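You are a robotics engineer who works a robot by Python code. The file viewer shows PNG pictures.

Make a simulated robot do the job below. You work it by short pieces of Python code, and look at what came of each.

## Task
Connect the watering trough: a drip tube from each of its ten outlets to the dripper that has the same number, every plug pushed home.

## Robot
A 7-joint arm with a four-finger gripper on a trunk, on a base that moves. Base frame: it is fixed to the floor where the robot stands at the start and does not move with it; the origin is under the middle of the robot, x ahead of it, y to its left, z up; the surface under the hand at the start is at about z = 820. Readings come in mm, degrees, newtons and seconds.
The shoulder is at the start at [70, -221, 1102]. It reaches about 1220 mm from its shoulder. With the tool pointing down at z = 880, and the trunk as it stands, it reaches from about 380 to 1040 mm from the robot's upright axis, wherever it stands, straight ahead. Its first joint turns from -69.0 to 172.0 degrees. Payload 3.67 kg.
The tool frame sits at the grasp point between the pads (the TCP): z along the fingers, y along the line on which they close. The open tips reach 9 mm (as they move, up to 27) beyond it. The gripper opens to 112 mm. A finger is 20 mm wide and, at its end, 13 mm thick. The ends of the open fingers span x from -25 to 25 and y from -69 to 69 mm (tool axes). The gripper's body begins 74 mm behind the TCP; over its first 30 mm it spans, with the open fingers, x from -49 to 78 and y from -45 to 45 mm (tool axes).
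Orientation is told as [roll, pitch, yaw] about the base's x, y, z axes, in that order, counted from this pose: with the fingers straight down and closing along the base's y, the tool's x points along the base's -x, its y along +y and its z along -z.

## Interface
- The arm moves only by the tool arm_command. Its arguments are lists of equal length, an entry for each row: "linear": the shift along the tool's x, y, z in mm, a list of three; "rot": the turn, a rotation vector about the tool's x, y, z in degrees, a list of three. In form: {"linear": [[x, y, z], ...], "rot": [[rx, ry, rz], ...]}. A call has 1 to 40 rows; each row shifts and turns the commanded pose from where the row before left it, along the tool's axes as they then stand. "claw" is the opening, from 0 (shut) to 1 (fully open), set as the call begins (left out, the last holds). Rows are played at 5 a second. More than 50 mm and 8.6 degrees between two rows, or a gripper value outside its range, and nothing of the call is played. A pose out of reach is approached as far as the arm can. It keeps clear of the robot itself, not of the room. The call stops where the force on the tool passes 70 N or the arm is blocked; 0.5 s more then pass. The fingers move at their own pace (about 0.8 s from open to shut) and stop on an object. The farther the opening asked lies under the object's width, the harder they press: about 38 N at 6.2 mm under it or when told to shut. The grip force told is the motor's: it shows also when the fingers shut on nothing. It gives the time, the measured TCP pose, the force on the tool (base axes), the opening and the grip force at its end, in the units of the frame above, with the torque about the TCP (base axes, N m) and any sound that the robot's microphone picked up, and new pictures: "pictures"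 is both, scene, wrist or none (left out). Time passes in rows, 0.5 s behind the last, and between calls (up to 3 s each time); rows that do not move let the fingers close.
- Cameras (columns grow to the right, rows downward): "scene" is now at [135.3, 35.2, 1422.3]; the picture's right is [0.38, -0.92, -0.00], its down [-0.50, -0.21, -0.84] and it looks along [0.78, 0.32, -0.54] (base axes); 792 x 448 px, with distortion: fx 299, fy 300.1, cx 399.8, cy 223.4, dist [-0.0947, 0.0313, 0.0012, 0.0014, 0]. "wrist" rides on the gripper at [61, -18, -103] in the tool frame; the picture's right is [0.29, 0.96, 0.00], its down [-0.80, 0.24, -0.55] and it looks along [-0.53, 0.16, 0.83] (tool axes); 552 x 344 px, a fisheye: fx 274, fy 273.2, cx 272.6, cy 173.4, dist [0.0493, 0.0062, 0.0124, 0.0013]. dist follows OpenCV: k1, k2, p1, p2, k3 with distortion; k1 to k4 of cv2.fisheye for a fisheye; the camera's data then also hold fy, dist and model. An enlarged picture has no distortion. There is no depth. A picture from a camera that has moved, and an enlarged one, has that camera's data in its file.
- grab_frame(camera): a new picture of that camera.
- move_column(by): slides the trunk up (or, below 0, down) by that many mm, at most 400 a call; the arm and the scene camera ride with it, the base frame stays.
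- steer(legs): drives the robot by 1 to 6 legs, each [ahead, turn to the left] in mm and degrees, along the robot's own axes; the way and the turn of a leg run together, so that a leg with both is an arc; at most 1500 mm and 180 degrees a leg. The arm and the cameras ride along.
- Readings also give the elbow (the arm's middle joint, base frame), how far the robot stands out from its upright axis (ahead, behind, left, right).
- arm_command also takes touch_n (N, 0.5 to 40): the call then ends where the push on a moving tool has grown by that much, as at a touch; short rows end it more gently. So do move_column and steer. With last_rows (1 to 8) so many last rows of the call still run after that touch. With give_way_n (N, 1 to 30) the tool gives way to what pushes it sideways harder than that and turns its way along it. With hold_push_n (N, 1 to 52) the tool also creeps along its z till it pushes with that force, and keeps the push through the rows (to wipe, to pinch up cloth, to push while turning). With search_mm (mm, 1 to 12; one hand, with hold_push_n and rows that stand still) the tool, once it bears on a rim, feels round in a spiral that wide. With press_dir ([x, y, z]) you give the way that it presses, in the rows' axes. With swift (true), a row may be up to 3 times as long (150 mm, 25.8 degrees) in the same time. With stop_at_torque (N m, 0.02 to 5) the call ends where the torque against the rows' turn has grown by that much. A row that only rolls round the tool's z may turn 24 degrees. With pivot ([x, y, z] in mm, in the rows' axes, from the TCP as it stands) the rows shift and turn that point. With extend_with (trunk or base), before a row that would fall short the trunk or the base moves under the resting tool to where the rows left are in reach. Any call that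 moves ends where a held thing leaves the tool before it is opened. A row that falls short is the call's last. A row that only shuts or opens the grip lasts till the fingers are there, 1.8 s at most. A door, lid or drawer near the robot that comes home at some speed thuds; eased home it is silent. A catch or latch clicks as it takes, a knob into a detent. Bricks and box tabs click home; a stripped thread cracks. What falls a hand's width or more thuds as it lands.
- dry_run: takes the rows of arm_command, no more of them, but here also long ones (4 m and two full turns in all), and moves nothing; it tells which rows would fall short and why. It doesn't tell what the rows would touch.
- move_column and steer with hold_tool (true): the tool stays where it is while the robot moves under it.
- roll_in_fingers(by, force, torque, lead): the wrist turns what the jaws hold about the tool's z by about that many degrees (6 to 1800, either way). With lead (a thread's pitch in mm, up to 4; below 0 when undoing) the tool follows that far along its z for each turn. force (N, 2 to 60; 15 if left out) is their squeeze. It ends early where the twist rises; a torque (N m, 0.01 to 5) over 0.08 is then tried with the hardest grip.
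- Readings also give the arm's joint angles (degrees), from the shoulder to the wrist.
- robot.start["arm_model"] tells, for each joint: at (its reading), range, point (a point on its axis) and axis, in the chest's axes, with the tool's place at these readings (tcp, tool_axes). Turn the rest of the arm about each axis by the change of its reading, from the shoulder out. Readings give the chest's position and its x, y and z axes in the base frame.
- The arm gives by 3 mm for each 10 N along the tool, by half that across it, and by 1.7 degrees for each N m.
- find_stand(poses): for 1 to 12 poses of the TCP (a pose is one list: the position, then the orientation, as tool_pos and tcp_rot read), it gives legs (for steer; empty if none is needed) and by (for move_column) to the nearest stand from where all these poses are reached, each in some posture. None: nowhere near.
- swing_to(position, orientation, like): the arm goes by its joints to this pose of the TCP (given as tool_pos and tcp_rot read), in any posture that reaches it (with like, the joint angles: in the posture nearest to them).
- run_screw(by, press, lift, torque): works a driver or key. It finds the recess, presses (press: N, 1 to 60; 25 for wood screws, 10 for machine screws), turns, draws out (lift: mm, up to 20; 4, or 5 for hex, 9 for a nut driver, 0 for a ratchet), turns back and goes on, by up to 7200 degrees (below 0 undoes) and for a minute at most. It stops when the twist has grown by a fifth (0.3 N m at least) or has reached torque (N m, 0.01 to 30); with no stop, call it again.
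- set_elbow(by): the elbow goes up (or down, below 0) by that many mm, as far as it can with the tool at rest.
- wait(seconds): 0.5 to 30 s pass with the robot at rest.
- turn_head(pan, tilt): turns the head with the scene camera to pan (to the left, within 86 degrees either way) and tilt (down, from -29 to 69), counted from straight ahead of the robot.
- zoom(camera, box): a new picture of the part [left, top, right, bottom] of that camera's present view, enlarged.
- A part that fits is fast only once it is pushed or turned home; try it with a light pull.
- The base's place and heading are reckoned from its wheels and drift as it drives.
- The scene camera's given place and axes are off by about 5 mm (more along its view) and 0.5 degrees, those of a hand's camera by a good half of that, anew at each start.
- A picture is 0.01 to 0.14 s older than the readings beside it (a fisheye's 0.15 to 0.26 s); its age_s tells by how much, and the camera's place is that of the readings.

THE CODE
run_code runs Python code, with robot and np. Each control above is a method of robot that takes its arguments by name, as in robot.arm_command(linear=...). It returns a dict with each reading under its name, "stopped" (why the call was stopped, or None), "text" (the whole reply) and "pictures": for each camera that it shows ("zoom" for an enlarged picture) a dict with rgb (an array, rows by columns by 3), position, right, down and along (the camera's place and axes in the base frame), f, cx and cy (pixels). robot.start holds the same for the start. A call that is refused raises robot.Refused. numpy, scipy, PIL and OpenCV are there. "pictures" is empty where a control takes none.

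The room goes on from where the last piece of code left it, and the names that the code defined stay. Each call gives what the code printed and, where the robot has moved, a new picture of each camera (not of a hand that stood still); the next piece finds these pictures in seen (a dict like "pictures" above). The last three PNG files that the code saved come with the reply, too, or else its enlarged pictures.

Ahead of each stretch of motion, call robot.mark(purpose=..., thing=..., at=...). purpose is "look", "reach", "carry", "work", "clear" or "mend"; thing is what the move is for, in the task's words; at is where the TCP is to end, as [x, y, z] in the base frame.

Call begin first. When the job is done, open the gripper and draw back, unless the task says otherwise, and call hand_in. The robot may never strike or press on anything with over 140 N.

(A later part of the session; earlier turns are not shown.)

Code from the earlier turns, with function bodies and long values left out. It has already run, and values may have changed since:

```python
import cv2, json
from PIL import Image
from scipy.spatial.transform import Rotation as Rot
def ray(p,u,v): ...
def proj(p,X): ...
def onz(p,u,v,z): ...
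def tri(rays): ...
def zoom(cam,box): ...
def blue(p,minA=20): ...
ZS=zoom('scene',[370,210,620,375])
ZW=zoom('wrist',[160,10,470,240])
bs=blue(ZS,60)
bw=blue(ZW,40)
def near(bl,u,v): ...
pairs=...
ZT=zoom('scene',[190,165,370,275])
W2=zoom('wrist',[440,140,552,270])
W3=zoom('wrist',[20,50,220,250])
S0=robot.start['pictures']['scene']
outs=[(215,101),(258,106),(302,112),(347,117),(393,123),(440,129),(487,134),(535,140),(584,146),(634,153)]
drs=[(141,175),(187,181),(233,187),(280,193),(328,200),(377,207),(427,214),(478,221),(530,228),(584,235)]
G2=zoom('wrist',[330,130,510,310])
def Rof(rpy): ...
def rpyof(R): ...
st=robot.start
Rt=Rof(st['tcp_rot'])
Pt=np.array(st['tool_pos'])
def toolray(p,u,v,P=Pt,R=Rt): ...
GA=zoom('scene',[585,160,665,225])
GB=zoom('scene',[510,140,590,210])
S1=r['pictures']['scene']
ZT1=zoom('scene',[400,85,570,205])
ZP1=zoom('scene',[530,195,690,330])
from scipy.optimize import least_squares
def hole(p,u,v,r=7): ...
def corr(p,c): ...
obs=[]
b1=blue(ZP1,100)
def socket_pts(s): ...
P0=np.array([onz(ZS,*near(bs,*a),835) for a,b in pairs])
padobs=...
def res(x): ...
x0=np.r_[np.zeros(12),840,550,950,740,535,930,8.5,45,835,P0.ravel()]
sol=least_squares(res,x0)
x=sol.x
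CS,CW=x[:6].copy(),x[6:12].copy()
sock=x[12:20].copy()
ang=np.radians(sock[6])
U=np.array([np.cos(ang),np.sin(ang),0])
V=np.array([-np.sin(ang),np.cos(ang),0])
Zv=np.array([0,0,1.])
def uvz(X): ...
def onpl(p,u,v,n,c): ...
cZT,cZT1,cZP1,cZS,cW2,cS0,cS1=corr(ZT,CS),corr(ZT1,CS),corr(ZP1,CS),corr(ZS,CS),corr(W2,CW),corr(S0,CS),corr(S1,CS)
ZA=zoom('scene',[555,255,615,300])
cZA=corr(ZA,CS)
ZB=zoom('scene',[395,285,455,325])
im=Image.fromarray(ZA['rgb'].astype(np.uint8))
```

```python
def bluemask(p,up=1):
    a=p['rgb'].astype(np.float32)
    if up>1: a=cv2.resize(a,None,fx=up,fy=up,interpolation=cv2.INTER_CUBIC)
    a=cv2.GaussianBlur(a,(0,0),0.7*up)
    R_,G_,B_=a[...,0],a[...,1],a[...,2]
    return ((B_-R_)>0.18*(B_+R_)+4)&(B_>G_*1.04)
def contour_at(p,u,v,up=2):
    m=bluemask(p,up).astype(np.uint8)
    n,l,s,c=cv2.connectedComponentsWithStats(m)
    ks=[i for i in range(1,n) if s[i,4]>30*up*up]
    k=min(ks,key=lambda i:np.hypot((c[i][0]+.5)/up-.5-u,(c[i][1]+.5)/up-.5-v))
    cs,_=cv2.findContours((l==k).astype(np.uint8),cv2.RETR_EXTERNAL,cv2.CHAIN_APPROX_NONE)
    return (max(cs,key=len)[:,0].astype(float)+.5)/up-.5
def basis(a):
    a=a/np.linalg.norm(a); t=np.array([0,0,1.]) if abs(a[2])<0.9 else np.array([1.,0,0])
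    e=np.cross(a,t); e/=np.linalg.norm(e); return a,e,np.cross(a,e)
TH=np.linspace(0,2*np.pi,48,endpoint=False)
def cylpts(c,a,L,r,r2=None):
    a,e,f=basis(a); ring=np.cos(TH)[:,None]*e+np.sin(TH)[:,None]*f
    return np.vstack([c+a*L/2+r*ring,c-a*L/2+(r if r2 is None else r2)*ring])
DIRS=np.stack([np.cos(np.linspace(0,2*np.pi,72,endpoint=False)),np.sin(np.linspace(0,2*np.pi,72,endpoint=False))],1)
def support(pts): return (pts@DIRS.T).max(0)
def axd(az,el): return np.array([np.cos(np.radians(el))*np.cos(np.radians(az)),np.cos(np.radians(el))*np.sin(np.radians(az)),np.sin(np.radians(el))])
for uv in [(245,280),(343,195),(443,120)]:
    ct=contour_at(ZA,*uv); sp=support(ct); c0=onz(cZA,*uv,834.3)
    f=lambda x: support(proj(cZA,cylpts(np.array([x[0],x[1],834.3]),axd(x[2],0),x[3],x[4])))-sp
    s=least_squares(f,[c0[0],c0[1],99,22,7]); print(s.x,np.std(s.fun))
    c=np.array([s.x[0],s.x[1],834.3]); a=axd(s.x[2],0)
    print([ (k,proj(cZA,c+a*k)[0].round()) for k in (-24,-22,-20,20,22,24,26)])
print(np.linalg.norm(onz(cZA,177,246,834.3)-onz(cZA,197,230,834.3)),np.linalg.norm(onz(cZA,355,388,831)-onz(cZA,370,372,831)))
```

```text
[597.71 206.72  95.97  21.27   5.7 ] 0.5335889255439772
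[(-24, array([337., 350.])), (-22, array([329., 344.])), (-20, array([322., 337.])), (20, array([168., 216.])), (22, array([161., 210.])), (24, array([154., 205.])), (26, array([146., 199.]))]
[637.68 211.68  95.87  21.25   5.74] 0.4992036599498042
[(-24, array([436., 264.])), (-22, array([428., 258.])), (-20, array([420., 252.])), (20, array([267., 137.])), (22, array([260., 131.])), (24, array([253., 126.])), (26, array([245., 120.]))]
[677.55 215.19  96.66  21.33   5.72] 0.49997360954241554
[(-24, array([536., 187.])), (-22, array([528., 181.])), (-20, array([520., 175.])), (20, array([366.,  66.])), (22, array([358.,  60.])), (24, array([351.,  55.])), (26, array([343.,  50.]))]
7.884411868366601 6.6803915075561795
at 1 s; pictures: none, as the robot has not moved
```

```python
AM=st['arm_model']; q0=np.array(AM['at']); RNG=np.array(AM['range']); AP=np.array(AM['point']); AA=np.array(AM['axis']); AA/=np.linalg.norm(AA,axis=1)[:,None]
T0=np.array(AM['tcp']); TA=np.array(AM['tool_axes']).T
def fk(q):
    R=np.eye(3); t=np.zeros(3); pts=[];axs=[]
    for i in range(7):
        pts.append(R@AP[i]+t); axs.append(R@AA[i])
        Ri=Rot.from_rotvec(AA[i]*np.radians(q[i]-q0[i])).as_matrix()
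        t=t+R@(AP[i]-Ri@AP[i]); R=R@Ri
    return R@T0+t,R@TA,np.array(pts),np.array(axs)
def ik(P,R,q,it=30,center=0.15):
    q=np.array(q,float); mid=RNG.mean(1); half=(RNG[:,1]-RNG[:,0])/2
    for k in range(it):
        p,r,pts,axs=fk(q)
        e=np.r_[(P-p)/300,Rot.from_matrix(R@r.T).as_rotvec()]
        J=np.vstack([np.cross(axs,p-pts).T/300,axs.T])
        Ji=J.T@np.linalg.inv(J@J.T+1e-4*np.eye(6))
        g=-((q-mid)/half)**5*center*(k<it-5)
        dq=Ji@e+(np.eye(7)-Ji@J)@g
        dq*=min(1,0.3/np.abs(dq).max())
        q=np.clip(q+np.degrees(dq),RNG[:,0],RNG[:,1])
    p,r,pts,_=fk(q)
    return q,np.linalg.norm(P-p),np.degrees(Rot.from_matrix(R@r.T).magnitude()),pts
def Rxz(x,z):
    z=np.array(z,float)/np.linalg.norm(z); x=np.array(x,float); x=x-z*(x@z); x/=np.linalg.norm(x); return np.stack([x,np.cross(z,x),z],1)
def W(u,v,z): return u*U+v*V+z*Zv
def Rh(theta,alpha=0): # hand level, coming from the front-left by theta, nose down by alpha
    h=np.cos(np.radians(theta))*U-np.sin(np.radians(theta))*V
    return Rxz(Zv,h*np.cos(np.radians(alpha))-Zv*np.sin(np.radians(alpha)))
Rpick=Rxz(-V,-Zv)
def slerp(Ra,Rb,t): return Rot.from_rotvec(Rot.from_matrix(Rb@Ra.T).as_rotvec()*t).as_matrix()@Ra
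def evalstand(bu,bv,hd,dz,verbose=False):
    B=W(bu,bv,1102+dz); Rb=Rot.from_euler('z',hd+sock[6],degrees=True).as_matrix()
    seq=[('near',W(622,95,856),Rpick),('far',W(992,80,856),Rpick)]
    for v in (422,630,838):
        seq+=[('o%d'%v,W(897,v+10,980),Rh(35,3)),('h%d'%v,W(700,v-40,870),Rh(10,35)),('d%d'%v,W(790,v,960),Rh(10,25)),('near',W(622,95,856),Rpick)]
    q=q0.copy(); p,r,_,_=fk(q); worst=99
    for n,P,R in seq:
        P=Rb.T@(P-B); R=Rb.T@R
        for t in np.linspace(0,1,6)[1:]:
            q,ep,er,pts=ik(p+(P-p)*t,slerp(r,R,t),q,it=12)
        p,r=P,R
        m=np.minimum(q-RNG[:,0],RNG[:,1]-q).min()
        if ep>2 or er>1: m=-ep-er
        worst=min(worst,m)
        if verbose: print(n,q.round(),round(ep,1),round(er,1),'elbow',uvz(Rb@pts[3]+B).round())
    return worst
import time; t=time.time()
for c in [(0,480,45,0),(50,600,20,0),(80,700,0,0),(0,400,30,100),(100,400,20,100)]:
    print(c,evalstand(*c,verbose=True))
print(time.time()-t)
```

```text
near [ 170.   32.  -77.  129.   -4.  -19. -120.] 18.6 4.0 elbow [ 480.  214. 1516.]
far [ 140.   45.  -55.   75.   16.  -50. -120.] 0.0 0.0 elbow [ 648.  269. 1357.]
o422 [  82.  -23.  -84.  123.   20.   10. -100.] 127.6 10.6 elbow [ 431.  838. 1033.]
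h422 [ 122.  -10.  -45.  144.   -2.   58. -127.] 64.7 5.8 elbow [ 478.  740. 1352.]
d422 [ 128.  -16.  -48.  142.    1.   48. -129.] 0.0 0.0 elbow [ 417.  751. 1392.]
near [ 170.   32.  -77.  129.   -5.  -19. -119.] 20.5 4.4 elbow [ 480.  213. 1516.]
o630 [ 85. -23. -83. 118. -11. -15. -70.] 347.2 30.0 elbow [ 433.  840. 1056.]
h630 [ 131.  -23.  -24.  140.   26.   31. -137.] 32.6 6.3 elbow [ 345.  780. 1397.]
d630 [ 137.  -23.  -25.  130.   42.   31. -162.] 7.6 1.1 elbow [ 321.  756. 1436.]
near [ 170.   32.  -77.  129.    6.  -19. -129.] 4.7 1.0 elbow [ 478.  217. 1519.]
o838 [118. -23. -24.  83. -67. -62. -43.] 15.9 1.3 elbow [ 386.  821. 1299.]
h838 [ 134.    5.   15.  120. -107.  -62.  -23.] 0.0 0.0 elbow [ 511.  632. 1436.]
d838 [ 136.    7.   15.  110. -109.  -68.  -34.] 0.0 0.0 elbow [ 518.  607. 1448.]
near [ 170.   33.  -77.  129.  -14.  -20. -111.] 35.2 7.7 elbow [ 482.  211. 1513.]
(0, 480, 45, 0) -377.1584929455489
near [169.  35. -50. 124. -32. -25. -98.] 0.0 0.0 elbow [ 394.  145. 1499.]
far [ 132.   41.  -19.   68.  -13.  -53. -105.] 0.0 0.0 elbow [ 602.  195. 1335.]
o422 [ 74. -23. -94. 143.  14.   8. -92.] 537.0 57.1 elbow [580. 738. 972.]
h422 [ 131.  -14.  -28.  144.   -3.   61. -144.] 47.7 4.3 elbow [ 533.  655. 1415.]
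d422 [ 140.  -19.  -27.  141.    3.   52. -146.] 0.0 0.0 elbow [ 463.  682. 1459.]
near [ 164.   31.  -51.  124.  -15.  -22. -113.] 0.0 0.0 elbow [ 426.  188. 1508.]
o630 [112. -23. -40. 129. -12. -33. -47.] 548.4 83.3 elbow [ 565.  745. 1256.]
h630 [ 137.    9.   17.  141. -136.  -68.  -14.] 0.0 0.0 elbow [ 570.  480. 1455.]
d630 [ 141.   13.   21.  132. -133.  -71.  -28.] 0.0 0.0 elbow [ 554.  436. 1476.]
near [170.  36. -50. 124. -35. -26. -95.] 4.5 0.7 elbow [ 392.  138. 1495.]
o838 [125. -19.  19.  87. -98. -86. -36.] 0.0 0.0 elbow [ 521.  729. 1357.]
h838 [ 128.    2.   38.  123. -116.  -76.  -28.] 0.0 0.0 elbow [ 592.  571. 1397.]
d838 [ 131.    1.   38.  114. -118.  -77.  -37.] 0.0 0.0 elbow [ 573.  566. 1424.]
near [170.  36. -50. 124. -36. -26. -94.] 6.7 1.0 elbow [ 392.  136. 1494.]
(50, 600, 20, 0) -631.610322675128
near [165.  50. -20. 114. -59. -45. -81.] 0.0 0.0 elbow [ 269.   71. 1404.]
far [114.  38.  22.  52. -39. -67. -99.] 0.0 0.0 elbow [ 548.  173. 1240.]
o422 [ 135.   -9.    3.  118. -134.  -72.   -9.] 0.0 0.0 elbow [ 538.  565. 1439.]
h422 [ 141.   38.    7.  143. -164.  -61.  -40.] 11.5 3.4 elbow [ 437.  160. 1398.]
d422 [ 132.   51.   33.  136. -159.  -69.  -63.] 0.0 0.0 elbow [ 422.   85. 1308.]
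near [130.  94.  49. 114. -93. -90. -69.] 0.0 0.0 elbow [ 160.  -42. 1079.]
o630 [ 128.   -5.   31.  108. -126.  -92.  -30.] 0.0 0.0 elbow [ 578.  540. 1393.]
h630 [ 131.   12.   30.  140. -144.  -72.  -27.] 0.0 0.0 elbow [ 556.  387. 1416.]
d630 [ 134.   13.   35.  131. -141.  -73.  -37.] 0.0 0.0 elbow [ 536.  382. 1439.]
near [146.  95.  35. 114. -94. -92. -69.] 0.0 0.0 elbow [ 160.  -41. 1064.]
o838 [ 123.  -20.   39.   90. -116.  -96.  -39.] 0.0 0.0 elbow [ 570.  675. 1339.]
h838 [ 124.   -3.   49.  126. -125.  -79.  -33.] 0.0 0.0 elbow [ 594.  534. 1370.]
d838 [ 128.   -4.   50.  116. -126.  -79.  -41.] 0.0 0.0 elbow [ 571.  542. 1402.]
near [144.  95.  37. 114. -94. -92. -69.] 0.0 0.0 elbow [ 160.  -41. 1067.]
(80, 700, 0, 0) -14.86001418305351
near [155.  39. -38. 130. -64. -13. -48.] 0.0 0.0 elbow [ 508.   37. 1542.]
far [128.  52.  -2.  73. -38. -49. -79.] 0.0 0.0 elbow [ 614.   27. 1371.]
o422 [ 119.  -17.  -15.  106. -103.  -63.   -9.] 0.0 0.0 elbow [ 493.  593. 1417.]
h422 [ 126.   10.    1.  136. -147.  -68.    1.] 0.0 0.0 elbow [ 594.  386. 1472.]
d422 [ 133.   10.    2.  129. -142.  -67.  -10.] 0.0 0.0 elbow [ 562.  363. 1525.]
near [156.  41. -37. 130. -67. -14. -45.] 0.0 0.0 elbow [ 504.   26. 1539.]
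o630 [116. -15.   4.  86. -96. -80. -29.] 0.0 0.0 elbow [ 509.  593. 1390.]
h630 [ 122.    3.   21.  121. -124.  -69.  -16.] 0.0 0.0 elbow [ 577.  460. 1447.]
d630 [ 126.    3.   21.  113. -123.  -71.  -25.] 0.0 0.0 elbow [ 559.  450. 1483.]
near [161.  45. -37. 130. -75. -20. -39.] 0.0 0.0 elbow [ 487.  -16. 1526.]
o838 [102. -20.  11.  50. -95. -90. -51.] 0.0 0.0 elbow [ 498.  644. 1266.]
h838 [ 113.   -4.   35.   98. -112.  -74.  -33.] 0.0 0.0 elbow [ 564.  538. 1378.]
d838 [ 116.   -5.   34.   88. -113.  -76.  -42.] 0.0 0.0 elbow [ 553.  539. 1398.]
near [163.  47. -38. 130. -78. -23. -37.] 0.0 0.0 elbow [ 478.  -36. 1518.]
(0, 400, 30, 100) 3.127203249248989
near [139.  17. -32. 139. -76.   9. -29.] 0.0 0.0 elbow [ 625.  173. 1553.]
far [129.  47.   6.  88. -49. -45. -67.] 0.0 0.0 elbow [ 653.  -35. 1400.]
o422 [ 124.  -13.    9.  112. -108.  -83.  -11.] 0.0 0.0 elbow [ 609.  485. 1455.]
h422 [ 122.    3.   16.  142. -141.  -79.   -1.] 0.0 0.0 elbow [ 679.  356. 1448.]
d422 [ 131.    4.   18.  135. -137.  -77.  -11.] 0.0 0.0 elbow [ 641.  332. 1516.]
near [158.  47. -26. 139. -98. -27. -17.] 0.0 0.0 elbow [ 525.  -96. 1509.]
o630 [ 117.  -17.   23.   90. -103.  -95.  -28.] 0.0 0.0 elbow [ 614.  525. 1395.]
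h630 [ 118.   -4.   36.  124. -121.  -81.  -16.] 0.0 0.0 elbow [ 665.  432. 1415.]
d630 [ 124.   -4.   36.  117. -121.  -81.  -26.] 0.0 0.0 elbow [ 642.  421. 1465.]
near [163.  53. -26. 139. -99. -34. -19.] 0.0 0.0 elbow [ 501. -141. 1479.]
o838 [ 102.  -23.   32.   56. -110. -103.  -50.] 34.3 2.3 elbow [ 605.  584. 1267.]
h838 [ 108.  -13.   48.   99. -114.  -86.  -33.] 0.0 0.0 elbow [ 647.  514. 1338.]
d838 [ 113.  -14.   47.   90. -116.  -87.  -42.] 0.0 0.0 elbow [ 631.  516. 1375.]
near [ 134.  110.   35.  139. -109.  -92.  -34.] 0.0 0.0 elbow [ 322. -282. 1070.]
(100, 400, 20, 100) -36.613206541542475
6.146566152572632
at 1 s; pictures: none, as the robot has not moved
```

```python
def eval2(bu,bv,hd,dz,verbose=False):
    B=W(bu,bv,1102+dz); Rb=Rot.from_euler('z',hd+sock[6],degrees=True).as_matrix()
    seq=[('near',W(622,95,856),Rpick),('far',W(992,80,856),Rxz(-V,-Zv+0.12*U))]
    for v in (422,838):
        seq+=[('o%d'%v,W(897,v+10,980),Rh(35,3)),('h%d'%v,W(690,v-40,870),Rh(10,35)),('d%d'%v,W(790,v,960),Rh(10,25))]
    ms=[]
    for n,P,R in seq:
        P=Rb.T@(P-B); R=Rb.T@R
        q,ep,er,pts=ik(P,R,[130,50,10,100,-60,-60,-70] if n in('near','far') else [125,10,30,120,-120,-75,-30],it=30)
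        m=np.minimum(q-RNG[:,0],RNG[:,1]-q).min()
        if ep>2 or er>1: m=-ep-er
        ms.append(m)
        if verbose: print(n,q.round(),round(ep,1),round(er,1),'elbow',uvz(Rb@pts[3]+B).round())
    return min(ms)
out=[]
for bu in (-20,40,100):
  for bv in (500,600,700):
    for hd in (0,12,25):
      for dz in (0,100):
        out.append((round(eval2(bu,bv,hd,dz),1),bu,bv,hd,dz))
out.sort(reverse=True); print(out[:14])
eval2(*out[0][1:],verbose=True)
```

```text
[(np.float64(6.3), -20, 600, 12, 0), (np.float64(5.4), -20, 500, 25, 100), (np.float64(5.1), -20, 700, 0, 0), (np.float64(2.8), 40, 700, 0, 0), (np.float64(2.7), -20, 700, 12, 0), (np.float64(2.2), -20, 500, 25, 0), (np.float64(1.1), -20, 600, 25, 0), (np.float64(0.8), 40, 500, 12, 0), (np.float64(0.7), -20, 500, 12, 0), (np.float64(0.5), 40, 500, 25, 100), (np.float64(-3.6), 40, 500, 12, 100), (np.float64(-5.1), 40, 700, 12, 0), (np.float64(-7.1), -20, 500, 12, 100), (np.float64(-7.6), 40, 600, 0, 0)]
near [160.  40. -28. 114. -41. -35. -85.] 0.0 0.0 elbow [ 326.   94. 1457.]
far [115.  47.  28.  53. -48. -62. -90.] 0.0 0.0 elbow [ 509.  107. 1225.]
o422 [ 131.    2.    5.  107. -129.  -75.  -21.] 0.0 0.0 elbow [ 504.  472. 1415.]
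h422 [ 138.   44.   13.  138. -156.  -66.  -45.] 0.0 0.0 elbow [ 440.  106. 1361.]
d422 [ 141.   36.   16.  128. -153.  -64.  -45.] 0.0 0.0 elbow [ 446.  172. 1413.]
o838 [ 115.  -16.   32.   71. -114.  -92.  -49.] 0.0 0.0 elbow [ 512.  651. 1284.]
h838 [ 123.   -0.   43.  114. -120.  -74.  -38.] 0.0 0.0 elbow [ 529.  518. 1364.]
d838 [ 126.   -2.   42.  102. -121.  -73.  -46.] 0.0 0.0 elbow [ 512.  532. 1384.]
at 1 s; pictures: none, as the robot has not moved
```

```python
goal=W(-20,610,0)[:2]; here=np.array([-4.5,-1.1]); ch=goal-here
chd=np.degrees(np.arctan2(ch[1],ch[0])); L=np.linalg.norm(ch); half=38
arc=L/np.sin(np.radians(half))*np.radians(half)
legs=[[0,float(chd+half+0.1)],[float(arc),float(-2*half)],[0,float(20-(chd-half))]]
print(legs)
robot.mark(purpose='reach',thing='stand before the watering trough and the drip tubes',at=[507,750,1189])
r=robot.steer(legs=legs); print(r['text'])
r=robot.turn_head(pan=-22,tilt=33); print(r['text'])
```

```text
[[0, 138.51200711374088], [657.7498610493811, -76.0], [0, -42.412007113740884]]
t: 12.9
tool_pos: [572.6, 697.5, 1186.9]
tcp_rot: [0.1, 0.0, 14.5]
ft_force: [0.7, -0.2, -0.6]
ft_torque: [-0.03, -0.02, -0.02]
grip_width: 112.0
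gripper_force: 0.1
joint angles: [168.1, -0.5, 16.7, 106.6, -3.3, -61.9, 18.0]
elbow: [200.0, 461.3, 1601.4]
trunk travel left (down, up): [-550.0, 290.0]
robot x, y, heading: [-58.2, 608.7, 14.7]
stands out: [693.0, 280.0, 300.0, 300.0]
chest position: [-55.9, 607.7, 1102.3]
chest axes: [[0.9678, 0.2516, -0.0002], [-0.2516, 0.9678, -0.0001], [0.0001, 0.0001, 1.0]]
head pan, tilt: [62.0, 45.1]
cut short: leg 2
t: 14.8
tool_pos: [572.6, 697.0, 1187.0]
tcp_rot: [0.1, 0.0, 14.5]
ft_force: [0.8, -0.5, 0.1]
ft_torque: [0.0, -0.01, 0.0]
grip_width: 112.0
gripper_force: 0.1
joint angles: [168.1, -0.5, 16.7, 106.6, -3.3, -61.9, 18.0]
elbow: [201.2, 461.7, 1600.7]
trunk travel left (down, up): [-550.0, 290.0]
robot x, y, heading: [-58.2, 608.7, 14.7]
stands out: [693.0, 280.0, 300.0, 300.0]
chest position: [-55.9, 607.4, 1102.3]
chest axes: [[0.9678, 0.2517, -0.0001], [-0.2517, 0.9678, 0.0002], [0.0002, -0.0002, 1.0]]
head pan, tilt: [-22.0, 33.0]
at 15 s; pictures: scene, wrist
```

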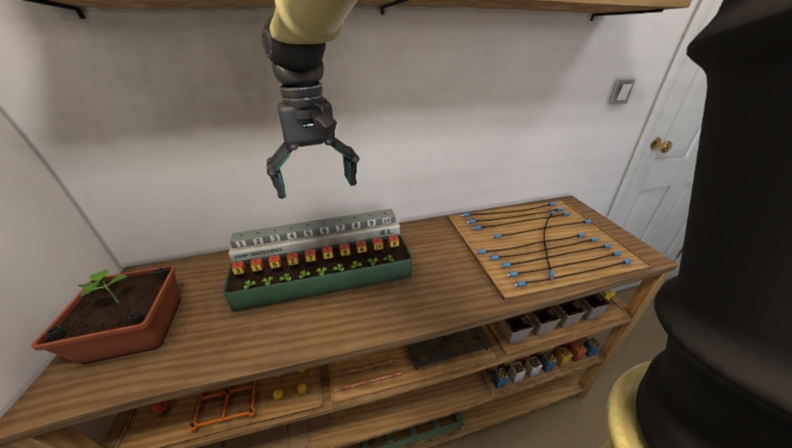

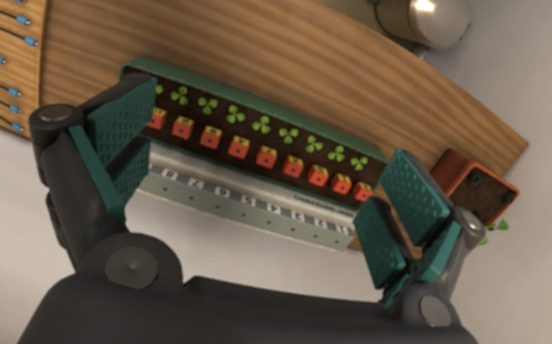

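```python
RS=r
A1=zoom('scene',[220,200,330,290]); A2=zoom('scene',[310,195,420,280])
A3=zoom('wrist',[135,90,375,270])
A4=zoom('scene',[445,190,650,305])
A5=zoom('wrist',[0,0,130,150])
for n,a in (('a1',A1),('a2',A2),('a3',A3)): Image.fromarray(a['rgb'].astype(np.uint8)).save(n+'.png')
```

```text
at 15 s; pictures: a1.png, a2.png, a3.png
```

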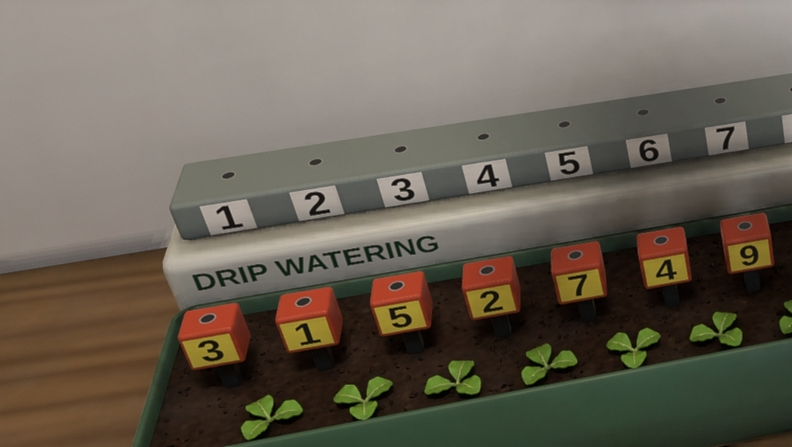

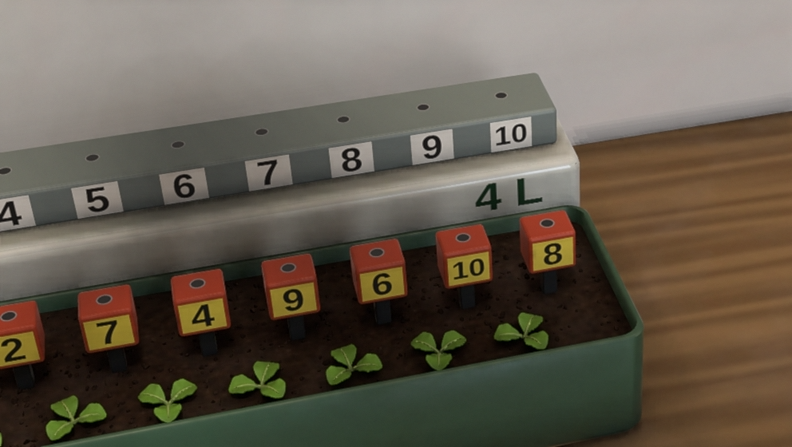

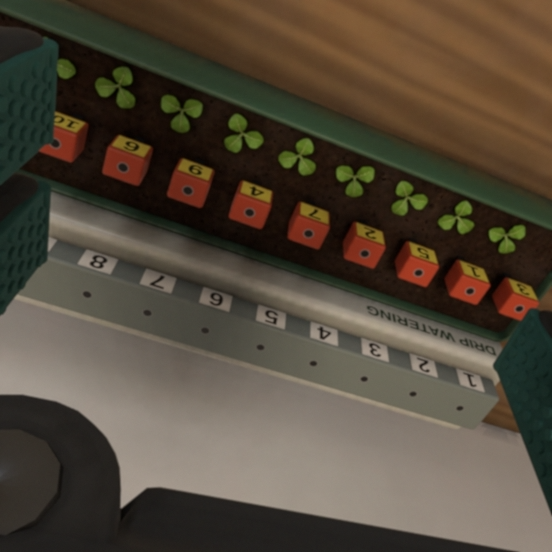

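```python
obs2=[]
for i,uv in enumerate([(228,175),(316,161),(401,149),(483,136),(564,124),(643,112),(720,100)]): obs2.append(('s',A1,('o',i),hole(A1,*uv,9)))
for i,uv in enumerate([(207,319),(303,302),(397,286),(487,270),(575,255),(661,240),(744,226)]): obs2.append(('s',A1,('d',i),hole(A1,*uv,9)))
for i,uv in enumerate([(92,157),(178,144),(262,132),(343,119),(423,107),(501,95)]): obs2.append(('s',A2,('o',i+4),hole(A2,*uv,9)))
for i,uv in enumerate([(104,299),(197,283),(288,268),(376,252),(462,237),(546,223)]): obs2.append(('s',A2,('d',i+4),hole(A2,*uv,9)))
for i,uv in enumerate([(460,408),(413,394),(364,379),(313,363),(260,347),(205,330),(147,313),(87,294)]): obs2.append(('w',A3,('o',i),hole(A3,*uv,7)))
for i,uv in enumerate([(520,309),(470,291),(418,272),(365,253),(308,233),(249,212),(187,190),(122,167)]): obs2.append(('w',A3,('d',i),hole(A3,*uv,6)))
cA4,cA5=corr(A4,CS),corr(A5,CW)
b4=blue(A4,60); b5=blue(A5,60)
O_,D_=socket_pts(sock)
for o in obs2[::5]:
    X={'o':O_,'d':D_}[o[2][0]][o[2][1]]; print(o[0],o[2],onz(corr(o[1],CS if o[0]=='s' else CW),*o[3],X[2])-X)
print([ (c.round(),uvz(onz(cA4,*c,834.3)).round(1)) for c,a,m in b4])
print([ (c.round(),uvz(onz(cA5,*c,834.3)).round(1)) for c,a,m in b5])
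for n,a in (('a4',A4),('a5',A5)): Image.fromarray(a['rgb'].astype(np.uint8)).save(n+'.png')
```

```text
s ('o', 0) [12.25 -0.05  0.  ]
s ('o', 5) [12.2  -0.03  0.  ]
s ('d', 3) [12.27 -0.07  0.  ]
s ('o', 5) [12.2 -0.   0. ]
s ('d', 4) [12.32 -0.03  0.  ]
s ('d', 9) [12.35  0.01  0.  ]
w ('o', 4) [13.   -0.52  0.  ]
w ('d', 1) [12.58  0.22  0.  ]
w ('d', 6) [12.33 -0.89  0.  ]
[(array([400.,  60.]), array([ 980.5, -279.7,  834.3])), (array([430.,  79.]), array([ 937.5, -281.9,  834.3])), (array([398.,  91.]), array([ 926.8, -233.6,  834.3])), (array([454.,  97.]), array([ 900.3, -280.2,  834.3])), (array([ 76., 101.]), array([1003.5,   94.8,  834.3])), (array([ 99., 125.]), array([955.9,  93.2, 834.3])), (array([539., 124.]), array([ 834.4, -322.5,  834.3])), (array([118., 148.]), array([913.8,  95.3, 834.3])), (array([512., 175.]), array([ 771.8, -230.9,  834.3])), (array([192., 179.]), array([849.9,  53.8, 834.3])), (array([563., 192.]), array([ 738.1, -254.7,  834.3])), (array([616., 216.]), array([ 696.9, -270.7,  834.3])), (array([135., 235.]), array([791.1, 144.7, 834.3])), (array([655., 244.]), array([ 656.4, -268.3,  834.3])), (array([182., 256.]), array([754.4, 121.2, 834.3])), (array([698., 275.]), array([ 615.8, -267.1,  834.3])), (array([227., 283.]), array([714.5, 104.9, 834.3])), (array([395., 320.]), array([640.9,   3.6, 834.3])), (array([252., 317.]), array([674.5, 107.8, 834.3])), (array([282., 353.]), array([634.3, 109. , 834.3]))]
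[(array([83., 41.]), array([714.2, 102.7, 834.3])), (array([134., 131.]), array([754.3, 118.6, 834.3])), (array([190., 210.]), array([791.2, 142.1, 834.3])), (array([ 61., 242.]), array([850.1,  50.6, 834.3])), (array([155., 352.]), array([914.2,  92. , 834.3])), (array([166., 401.]), array([956.5,  89.9, 834.3])), (array([183., 451.]), array([1003.7,   91.3,  834.3]))]
at 15 s; pictures: a4.png, a5.png
```

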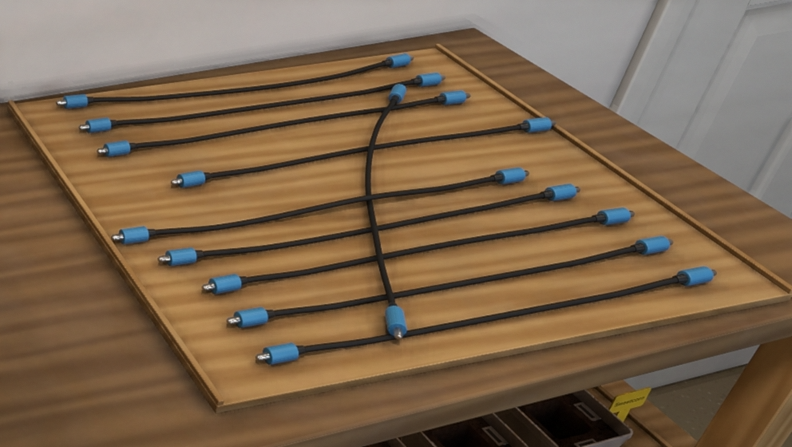

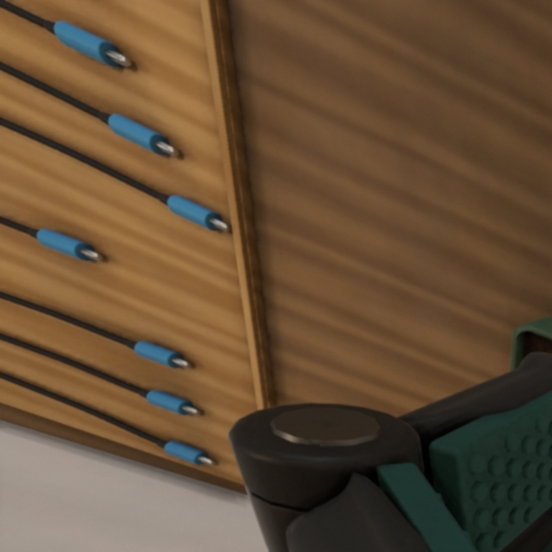

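```python
for i,uv in zip(range(16),[(698,275),(655,244),(616,216),(563,192),(512,175),(539,124),(454,97),(430,79),(400,60),(398,91),(282,353),(252,317),(227,283),(182,256),(192,179),(395,320)]):
    obs2.append(('s',A4,('p',i),near(b4,*uv)))
def res2(x):
    r=list(res(x[:-3]))
    C={'s':x[:6],'w':x[6:12]}; O,D=socket_pts(x[12:20]); P=x[21:-3].reshape(-1,3)
    Rz=Rot.from_euler('z',x[-1],degrees=True).as_matrix(); c0=np.array([780,750,0.])
    for c,p,k,uv in obs2:
        X={'o':O,'d':D,'p':P}[k[0]][k[1]]; X=Rz@(X-c0)+c0+np.array([x[-3],x[-2],0])
        r+=list((proj(corr(p,C[c]),X)[0]-uv)/(0.7 if k[0]!='p' else 1.2))
    return np.array(r)
sol2=least_squares(res2,np.r_[x,12,0,0]); x2=sol2.x
print(np.sqrt(np.mean(sol2.fun**2)),'scene',x2[:6],'wrist',x2[6:12],'sock',x2[12:20],'zp',x2[20],'drift',x2[-3:])
print(np.sqrt(np.diag(np.linalg.inv(sol2.jac.T@sol2.jac)))[:21])
CS,CW=x2[:6].copy(),x2[6:12].copy()
Rz=Rot.from_euler('z',x2[-1],degrees=True).as_matrix(); c0=np.array([780,750,0.])
O_,D_=socket_pts(x2[12:20]); OUT=(O_-c0)@Rz.T+c0+[x2[-3],x2[-2],0]; DR=(D_-c0)@Rz.T+c0+[x2[-3],x2[-2],0]
ANG=x2[18]+x2[-1]; sock[6]=ANG; ang=np.radians(ANG); U=np.array([np.cos(ang),np.sin(ang),0]); V=np.array([-np.sin(ang),np.cos(ang),0]); ZP=x2[20]
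print(uvz(OUT),uvz(DR)); Rpick=Rxz(-V,-Zv)
bpos=uvz(np.array(RS['chest position'])); print(bpos, 14.6-ANG)
def eval3(bu,bv,hd,dz):
    B=W(bu,bv,1102+dz); Rb=Rot.from_euler('z',hd+sock[6],degrees=True).as_matrix()
    seq=[('near',W(634,95,856),Rpick),('far',W(1004,80,856),Rxz(-V,-Zv+0.12*U))]
    for v in (420,630,836):
        seq+=[('o%d'%v,W(909,v+10,980),Rh(35,3)),('h%d'%v,W(700,v-40,870),Rh(25,35)),('d%d'%v,W(800,v,960),Rh(25,25))]
    for n,P,R in seq:
        P=Rb.T@(P-B); R=Rb.T@R
        q,ep,er,pts=ik(P,R,[130,50,10,100,-60,-60,-70] if n in('near','far') else [125,10,30,120,-120,-75,-30],it=30)
        print(n,q.round(),round(ep,1),round(er,1),'elbow',uvz(Rb@pts[3]+B).round())
eval3(bpos[0],bpos[1],14.6-ANG,0)
```

```text
0.28843473876727804 scene [-0.4  -0.53  0.02  4.64  9.22 -8.86] wrist [ 0.    0.22 -0.23  1.15 -1.37  1.07] sock [834.07 558.4  944.98 732.49 542.33 924.99   8.96  46.14] zp 835.7718143520176 drift [12.29  1.17 -0.01]
[0.04 0.06 0.03 0.69 0.52 0.41 0.11 0.05 0.04 0.59 0.76 0.95 1.78 1.37 1.2  1.58 1.32 1.26 0.06 0.11 1.47]
[[923.06 836.39 944.98]
 [923.06 790.25 944.98]
 [923.06 744.11 944.98]
 [923.06 697.97 944.98]
 [923.06 651.83 944.98]
 [923.06 605.69 944.98]
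 [923.06 559.55 944.98]
 [923.06 513.41 944.98]
 [923.06 467.27 944.98]
 [923.06 421.13 944.98]] [[820.21 836.33 924.99]
 [820.21 790.19 924.99]
 [820.21 744.05 924.99]
 [820.21 697.91 924.99]
 [820.21 651.77 924.99]
 [820.21 605.63 924.99]
 [820.21 559.49 924.99]
 [820.21 513.35 924.99]
 [820.21 467.21 924.99]
 [820.21 421.07 924.99]]
[  39.25  608.7  1102.3 ] 5.652620158842826
near [160.  43. -20. 117. -52. -38. -77.] 0.0 0.0 elbow [ 324.   52. 1443.]
far [116.  44.  29.  60. -50. -60. -87.] 0.0 0.0 elbow [ 526.   86. 1242.]
o420 [ 132.   -1.   11.  111. -130.  -79.  -21.] 0.0 0.0 elbow [ 539.  451. 1422.]
h420 [ 135.   25.   16.  139. -142.  -71.  -27.] 0.0 0.0 elbow [ 508.  224. 1418.]
d420 [ 140.   19.   20.  128. -136.  -70.  -33.] 0.0 0.0 elbow [ 492.  276. 1458.]
o630 [ 126.   -9.   27.   98. -119.  -88.  -33.] 0.0 0.0 elbow [ 551.  537. 1376.]
h630 [ 129.    5.   36.  129. -120.  -76.  -25.] 0.0 0.0 elbow [ 555.  411. 1405.]
d630 [ 133.    3.   37.  117. -118.  -77.  -35.] 0.0 0.0 elbow [ 532.  431. 1433.]
o836 [ 116.  -20.   38.   75. -117.  -96.  -48.] 0.0 0.0 elbow [ 555.  634. 1287.]
h836 [ 121.   -8.   50.  110. -107.  -84.  -33.] 0.0 0.0 elbow [ 568.  542. 1345.]
d836 [ 124.  -11.   49.   97. -109.  -86.  -44.] 0.0 0.0 elbow [ 550.  560. 1365.]
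at 15 s; pictures: none, as the robot has not moved
```

```python
def cpic(p,cam): return corr(p,CS if cam=='scene' else CW)
last={'r':RS}
def pose(r=None):
    r=r or last['r']; return np.array(r['tool_pos'],float),Rof(r['tcp_rot'])
def zoomat(cam,X,half,base=None):
    p=cpic(base or robot.grab_frame(camera=cam)['pictures'][cam],cam)
    u,v=proj(p,X)[0]; H,Wd=p['rgb'].shape[:2]
    hx,hy=(half*1.77,half) if cam=='scene' else (half,half)
    u=np.clip(u,hx,Wd-hx); v=np.clip(v,hy,H-hy)
    return cpic(zoom(cam,[u-hx,v-hy,u+hx,v+hy]),cam)
PL,PR=21.3,5.72
def fitplug(views,c0,a0,fixz=None,fixel=None,LR=(PL,PR),verbose=True):
    sps=[support(contour_at(p,*proj(p,c0)[0])) for p in views]
    a0,e,f_=basis(np.array(a0,float))
    def unpack(x):
        a=a0+e*x[3]+f_*x[4]; return x[:3],a/np.linalg.norm(a)
    def f(x):
        c,a=unpack(x); r=[]
        for p,sp in zip(views,sps):
            sc=np.linalg.norm(c-p['position'])/p['f']
            r+=list((support(proj(p,cylpts(c,a,*LR)))-sp)*sc/0.3/3)
        if fixz is not None: r.append((c[2]-fixz)/0.05)
        if fixel is not None: r.append((a[2]-np.sin(np.radians(fixel)))/0.002)
        return np.array(r)
    s=least_squares(f,np.r_[c0,0,0],loss='soft_l1'); c,a=unpack(s.x)
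    if verbose: print('plug',uvz(c),'axis',uvz(a).round(3),'rms mm',round(float(np.std(s.fun))*0.9,2))
    return c,a
def shifted(p):
    q=dict(p); q['position']=np.array(p['position'])+[x2[-3],x2[-2],0]; return q
def save(n,p):
    Image.fromarray(np.asarray(p['rgb'] if isinstance(p,dict) else p).astype(np.uint8)).save(n+'.png')
def path(wps,P0,R0_,v=42,w=7.5,blend=0.0,ease=2.0):
    Ps=[np.array(P0,float)]+[np.array(a[0],float) for a in wps]; Rs=[R0_]+[a[1] for a in wps]
    sp=[a[2] if len(a)>2 else v for a in wps]
    seg=[max(np.linalg.norm(Ps[i+1]-Ps[i])/sp[i],np.degrees(Rot.from_matrix(Rs[i+1]@Rs[i].T).magnitude())/w,1e-3) for i in range(len(wps))]
    cum=np.r_[0,np.cumsum(seg)]; T=cum[-1]
    qs=[Rot.from_matrix(R).as_quat() for R in Rs]
    def at(t):
        t=min(max(t,0),T); i=min(np.searchsorted(cum,t,side='right')-1,len(seg)-1); f=(t-cum[i])/seg[i]
        return Ps[i]+(Ps[i+1]-Ps[i])*f, slerp(Rs[i],Rs[i+1],f)
    n=int(np.ceil(T+ease)); sc=(T+ease)/n; out=[]
    for k in range(1,n+1):
        ts=k*sc-ease*np.linspace(0,1,9); s=[at(t) for t in ts]
        out.append((np.mean([a[0] for a in s],0),Rot.from_matrix([a[1] for a in s]).mean().as_matrix()))
    out[-1]=(Ps[-1],Rs[-1])
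    return out
def torows(pts,P,R):
    lin=[];rot=[]
    for p,r in pts:
        lin.append([float(a) for a in R.T@(p-P)]); rot.append([float(a) for a in np.degrees(Rot.from_matrix(R.T@r).as_rotvec())]); P,R=p,r
    return lin,rot
def show(r):
    P,R=pose(r)
    print('t',r['t'],'uvz',uvz(P),'rpy',r['tcp_rot'],'F',uvz(np.array(r['ft_force'])),'T',r['ft_torque'],'w',r['grip_width'],r['gripper_force'],'q',np.round(r['joint angles']),'stop',r['stopped'])
    ex=[l for l in r['text'].split('\n') if l.split(':')[0] not in ('t','tool_pos','tcp_rot','ft_force','ft_torque','grip_width','gripper_force','joint angles','elbow','trunk travel left (down, up)','robot x, y, heading','stands out','chest position','chest axes','head pan, tilt')]
    if ex: print('   ',ex)
def cmd(**k):
    r=robot.arm_command(**k); last['r']=r; show(r); return r
def go(wps,width=None,v=42,w=7.5,ease=2.0,dry=False,hold=0,**k):
    P,R=pose(); pts=path(wps,P,R,v,w,ease=ease); lin,rot=torows(pts,P,R)
    lin+=[[0,0,0]]*hold; rot+=[[0,0,0]]*hold
    if dry:
        print(len(lin),'rows:',robot.dry_run(linear=lin[:40],rot=rot[:40])['text']); return pts
    if width is not None: k['claw']=float(width/112)
    for i in range(0,len(lin),40):
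        r=cmd(linear=lin[i:i+40],rot=rot[i:i+40],**k)
        if r['stopped']: break
    return r
c0=W(638,4,841)
Z1=zoomat('scene',c0,22); save('a1',Z1)
cA,aA=fitplug([Z1,shifted(corr(ZP1,CS)),shifted(corr(ZS,CS)),shifted(corr(ZW,CW))],c0,W(-0.75,0.6,0))
print('shelf',uvz(onpl(corr(S0,CS),168,22,U,1040)),uvz(onpl(corr(S0,CS),350,12,U,1040)))
```

```text
plug [636.63   7.92 838.04] axis [-0.85  0.53 -0.05] rms mm 0.93
shelf [1040.   1029.46 1479.45] [1040.    377.34 1476.82]
at 15 s; pictures: a1.png
```

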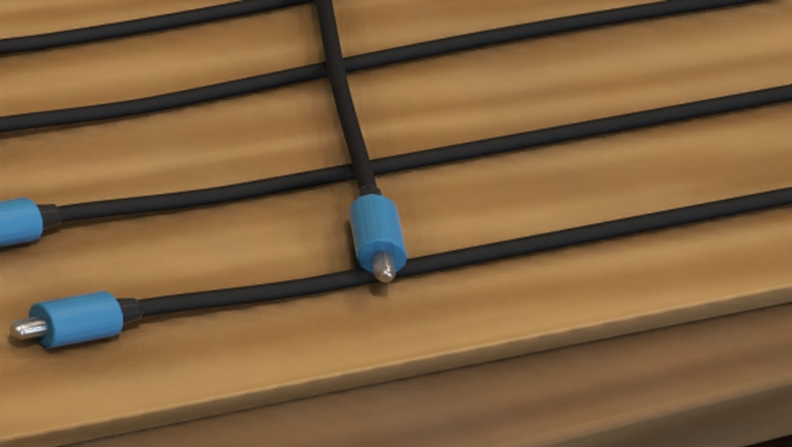

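```python
TIP=25.8
def grasp_pose(c,a,alpha=0,xc=-23,zc=TIP-3.8,roll=0):
    # tool from above, pin along -x of the tool, leaning by alpha toward the tube
    a=a/np.linalg.norm(a); d=-Zv+a*a[2]; d/=np.linalg.norm(d)
    d=Rot.from_rotvec(a*np.radians(roll)).apply(d)
    z=d*np.cos(np.radians(alpha))+a*np.sin(np.radians(alpha))
    R=Rxz(-a,z); return c-R@np.array([xc,0,zc]),R
Pg,Rg=grasp_pose(cA,aA,alpha=3)
print(uvz(Pg),rpyof(Rg))
pre=Pg+Zv*55
pts=go([(pre+Zv*60+V*60,Rg),(pre,Rg)],dry=True)
```

```text
[656.1   -4.28 860.07] [  0.     0.05 156.89]
24 rows: every row is in reach
at 15 s; pictures: scene, wrist
```

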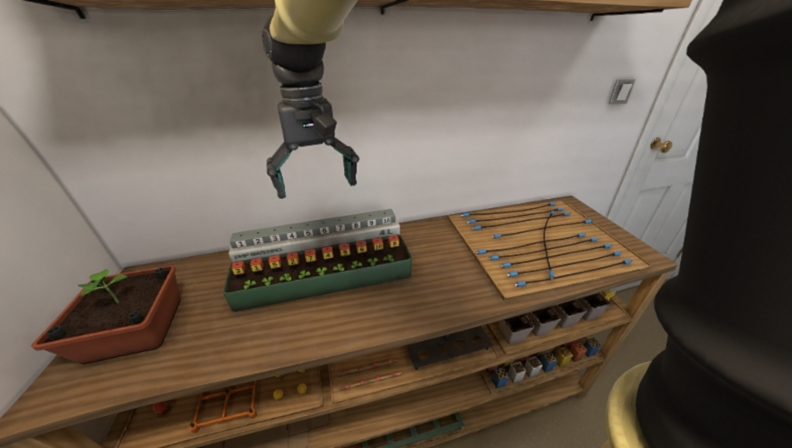

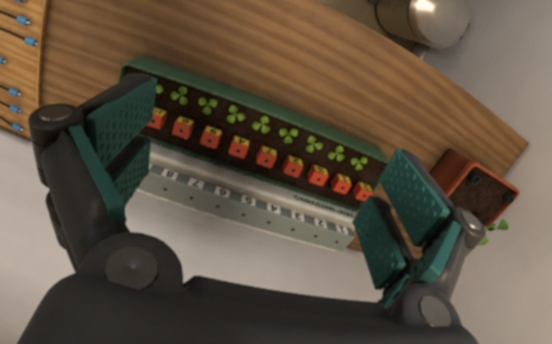

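```python
robot.mark(purpose='reach',thing='plug of the crossing drip tube',at=[float(a) for a in Pg])
pre=Pg+Zv*40
r=go([(pre+Zv*70+V*60,Rg),(pre,Rg,25)],width=34)
Zs=zoomat('scene',cA+Zv*35,34); Zw=zoomat('wrist',cA,70); save('a1',Zs); save('a2',Zw)
print(proj(Zw,cA),proj(Zs,cA), uvz(pre))
```

```text
t 21.0 uvz [655.55  -4.01 902.8 ] rpy [0.3, -0.1, 156.9] F [-0.18  0.13  0.3 ] T [-0.02, 0.01, -0.01] w 34.0 0.1 q [ 150.   95.   37.  107.  -93.  -98. -128.] stop None
    ["joints allow a turn about the tool's z of: [300.0, -40.0]"]
[[280.19 286.16]] [[364.51 277.51]] [656.1   -4.28 900.07]
at 21 s; pictures: scene, wrist, a1.png, a2.png
```

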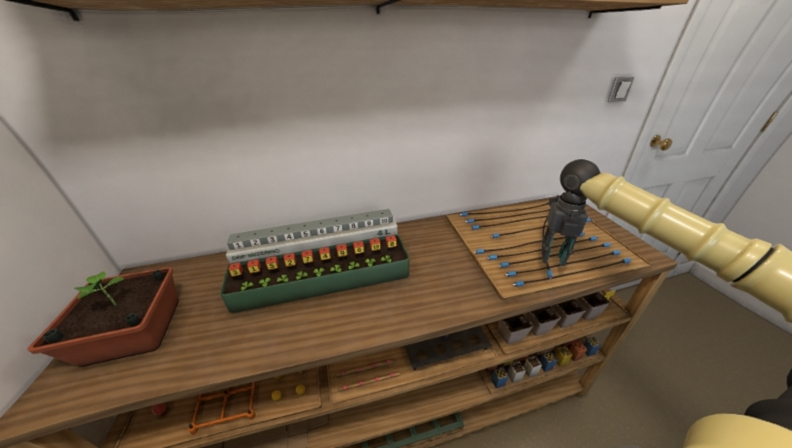

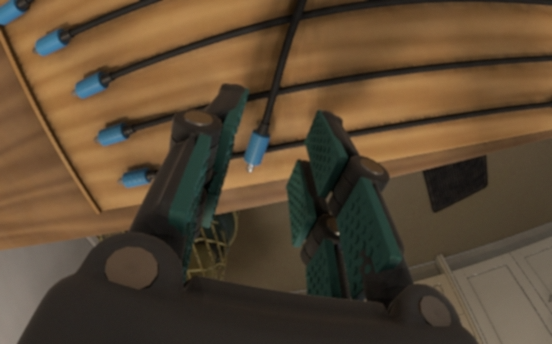

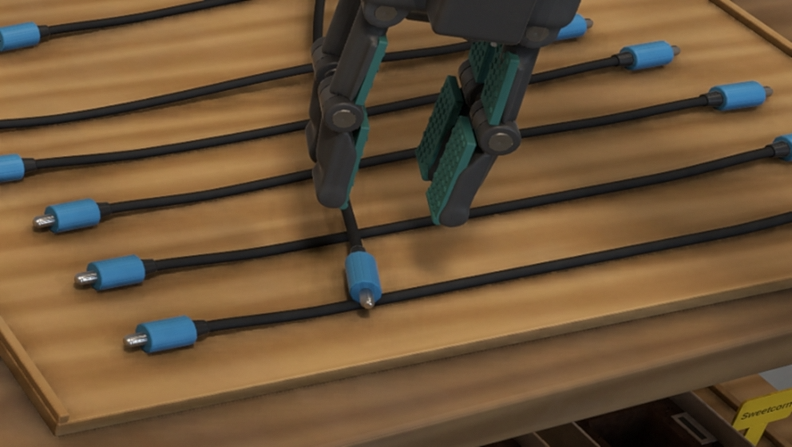

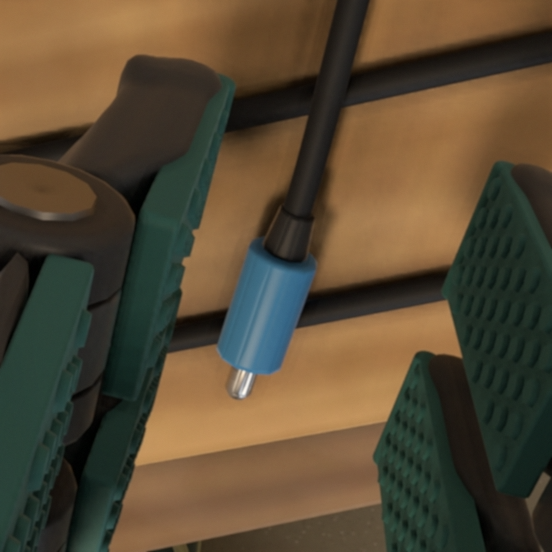

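```python
print(r['text'])
P,R=pose()
cA2,aA2=fitplug([Zs,Zw],cA,aA)
fitplug([Zw],cA,aA); fitplug([Z1,Zw],cA,aA)
print('in tool',R.T@(cA2-P),R.T@aA2)
for uv in [(497,162),(443,291),(416,353),(374,459)]:
    o,d=toolray(Zw,*uv,P,R); print(uv,o+d*(17-o[1])/d[1])
print(proj(Zs,[P+R@np.array([x,y,27]) for y in (17,-17) for x in (-25,-5,5,25)]))
def checksock(verbose=True,idx=range(10),pic=None):
    p=pic or zoomat('scene',(OUT[4]+DR[5])/2,55); e=[]
    for X in list(OUT[list(idx)])+list(DR[list(idx)]):
        uv=proj(p,X)[0]
        try: h=hole(p,*uv,6); e.append(uvz(onz(p,*h,X[2])-X)[:2])
        except Exception as ex: e.append([np.nan,np.nan])
    e=np.array(e); print('socket offsets',np.nanmedian(e,0)); 
    if verbose: print(e.T)
    return p
p=checksock(); print(p['position'],A1['position'])
```

```text
t: 21.0
tool_pos: [648.2, 98.0, 902.8]
tcp_rot: [0.3, -0.1, 156.9]
ft_force: [-0.2, 0.1, 0.3]
ft_torque: [-0.02, 0.01, -0.01]
grip_width: 34.0
gripper_force: 0.1
joint angles: [150.0, 95.0, 36.6, 106.9, -92.8, -97.8, -128.4]
elbow: [210.0, -88.4, 1069.3]
joints allow a turn about the tool's z of: [300.0, -40.0]
trunk travel left (down, up): [-550.0, 290.0]
robot x, y, heading: [-58.2, 608.7, 14.7]
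stands out: [638.0, 280.0, 300.0, 824.0]
chest position: [-53.7, 600.1, 1102.9]
chest axes: [[0.9678, 0.2516, -0.0002], [-0.2516, 0.9678, 0.0074], [0.0021, -0.0071, 1.0]]
head pan, tilt: [-22.0, 33.0]
plug [634.37  11.48 841.04] axis [-0.85  0.52 -0.09] rms mm 0.36
plug [632.1   12.28 836.26] axis [-0.57  0.46  0.68] rms mm 0.34
plug [634.06  11.36 840.78] axis [-0.84  0.53 -0.08] rms mm 0.35
in tool [-26.07  -2.21  61.79] [-1.    0.01  0.09]
(497, 162) [23.55 17.   23.28]
(443, 291) [ 4.23 17.   23.52]
(416, 353) [-6.54 17.   24.18]
(374, 459) [-25.6  17.   23.2]
[[431.61 224.93]
 [424.33 195.81]
 [420.79 181.67]
 [413.92 154.21]
 [347.34 211.5 ]
 [341.76 182.93]
 [339.05 169.06]
 [333.79 142.09]]
socket offsets [0.05 0.83]
[[-0.22 -0.13 -0.24 -0.12  0.04  0.1   0.19  0.26  0.33  0.49 -0.31 -0.09 -0.17 -0.14 -0.    0.06  0.19  0.22  0.31  0.37]
 [ 0.78  0.8   0.79  0.84  0.84  0.83  0.87  0.85  0.85  0.83  0.68  0.76  0.78  0.77  0.81  0.82  0.84  0.84  0.84  0.83]]
[  73.45  595.33 1419.71] [  83.7  608.1 1421.8]
at 21 s; pictures: 042_zoom.png
```

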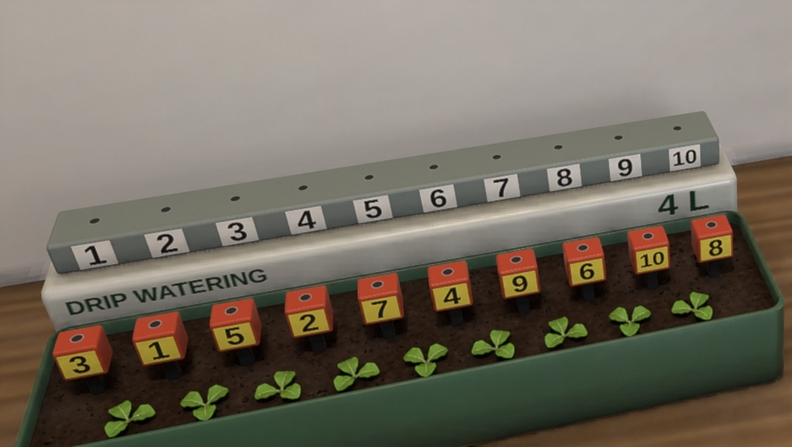

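```python
Rg=Rxz(-aA2,-Zv); Pg=cA2-Rg@np.array([-23.6,0,0]); Pg[2]=863.0
r=go([(Pg+Zv*12,Rg,14),(Pg,Rg,5)],width=26,touch_n=4,ease=1.5)
Zs=zoomat('scene',cA2+Zv*12,22); Zw=zoomat('wrist',cA2,70); save('a1',Zs); save('a2',Zw)
P,R=pose(); print(R.T@(cA2-P), R.T@(Zw['position']-P))
```

```text
t 23.8 uvz [656.39  -1.91 862.6 ] rpy [-0.1, 0.1, 157.3] F [-0.11 -0.08 -0.8 ] T [0.01, 0.01, -0.02] w 26.1 0.1 q [ 148.   96.   34.  107.  -94.  -93. -129.] stop None
    ["joints allow a turn about the tool's z of: [300.0, -40.0]"]
[-25.81   0.2   21.51] [  59.88  -17.68 -100.71]
at 24 s; pictures: scene, wrist, a1.png, a2.png
```

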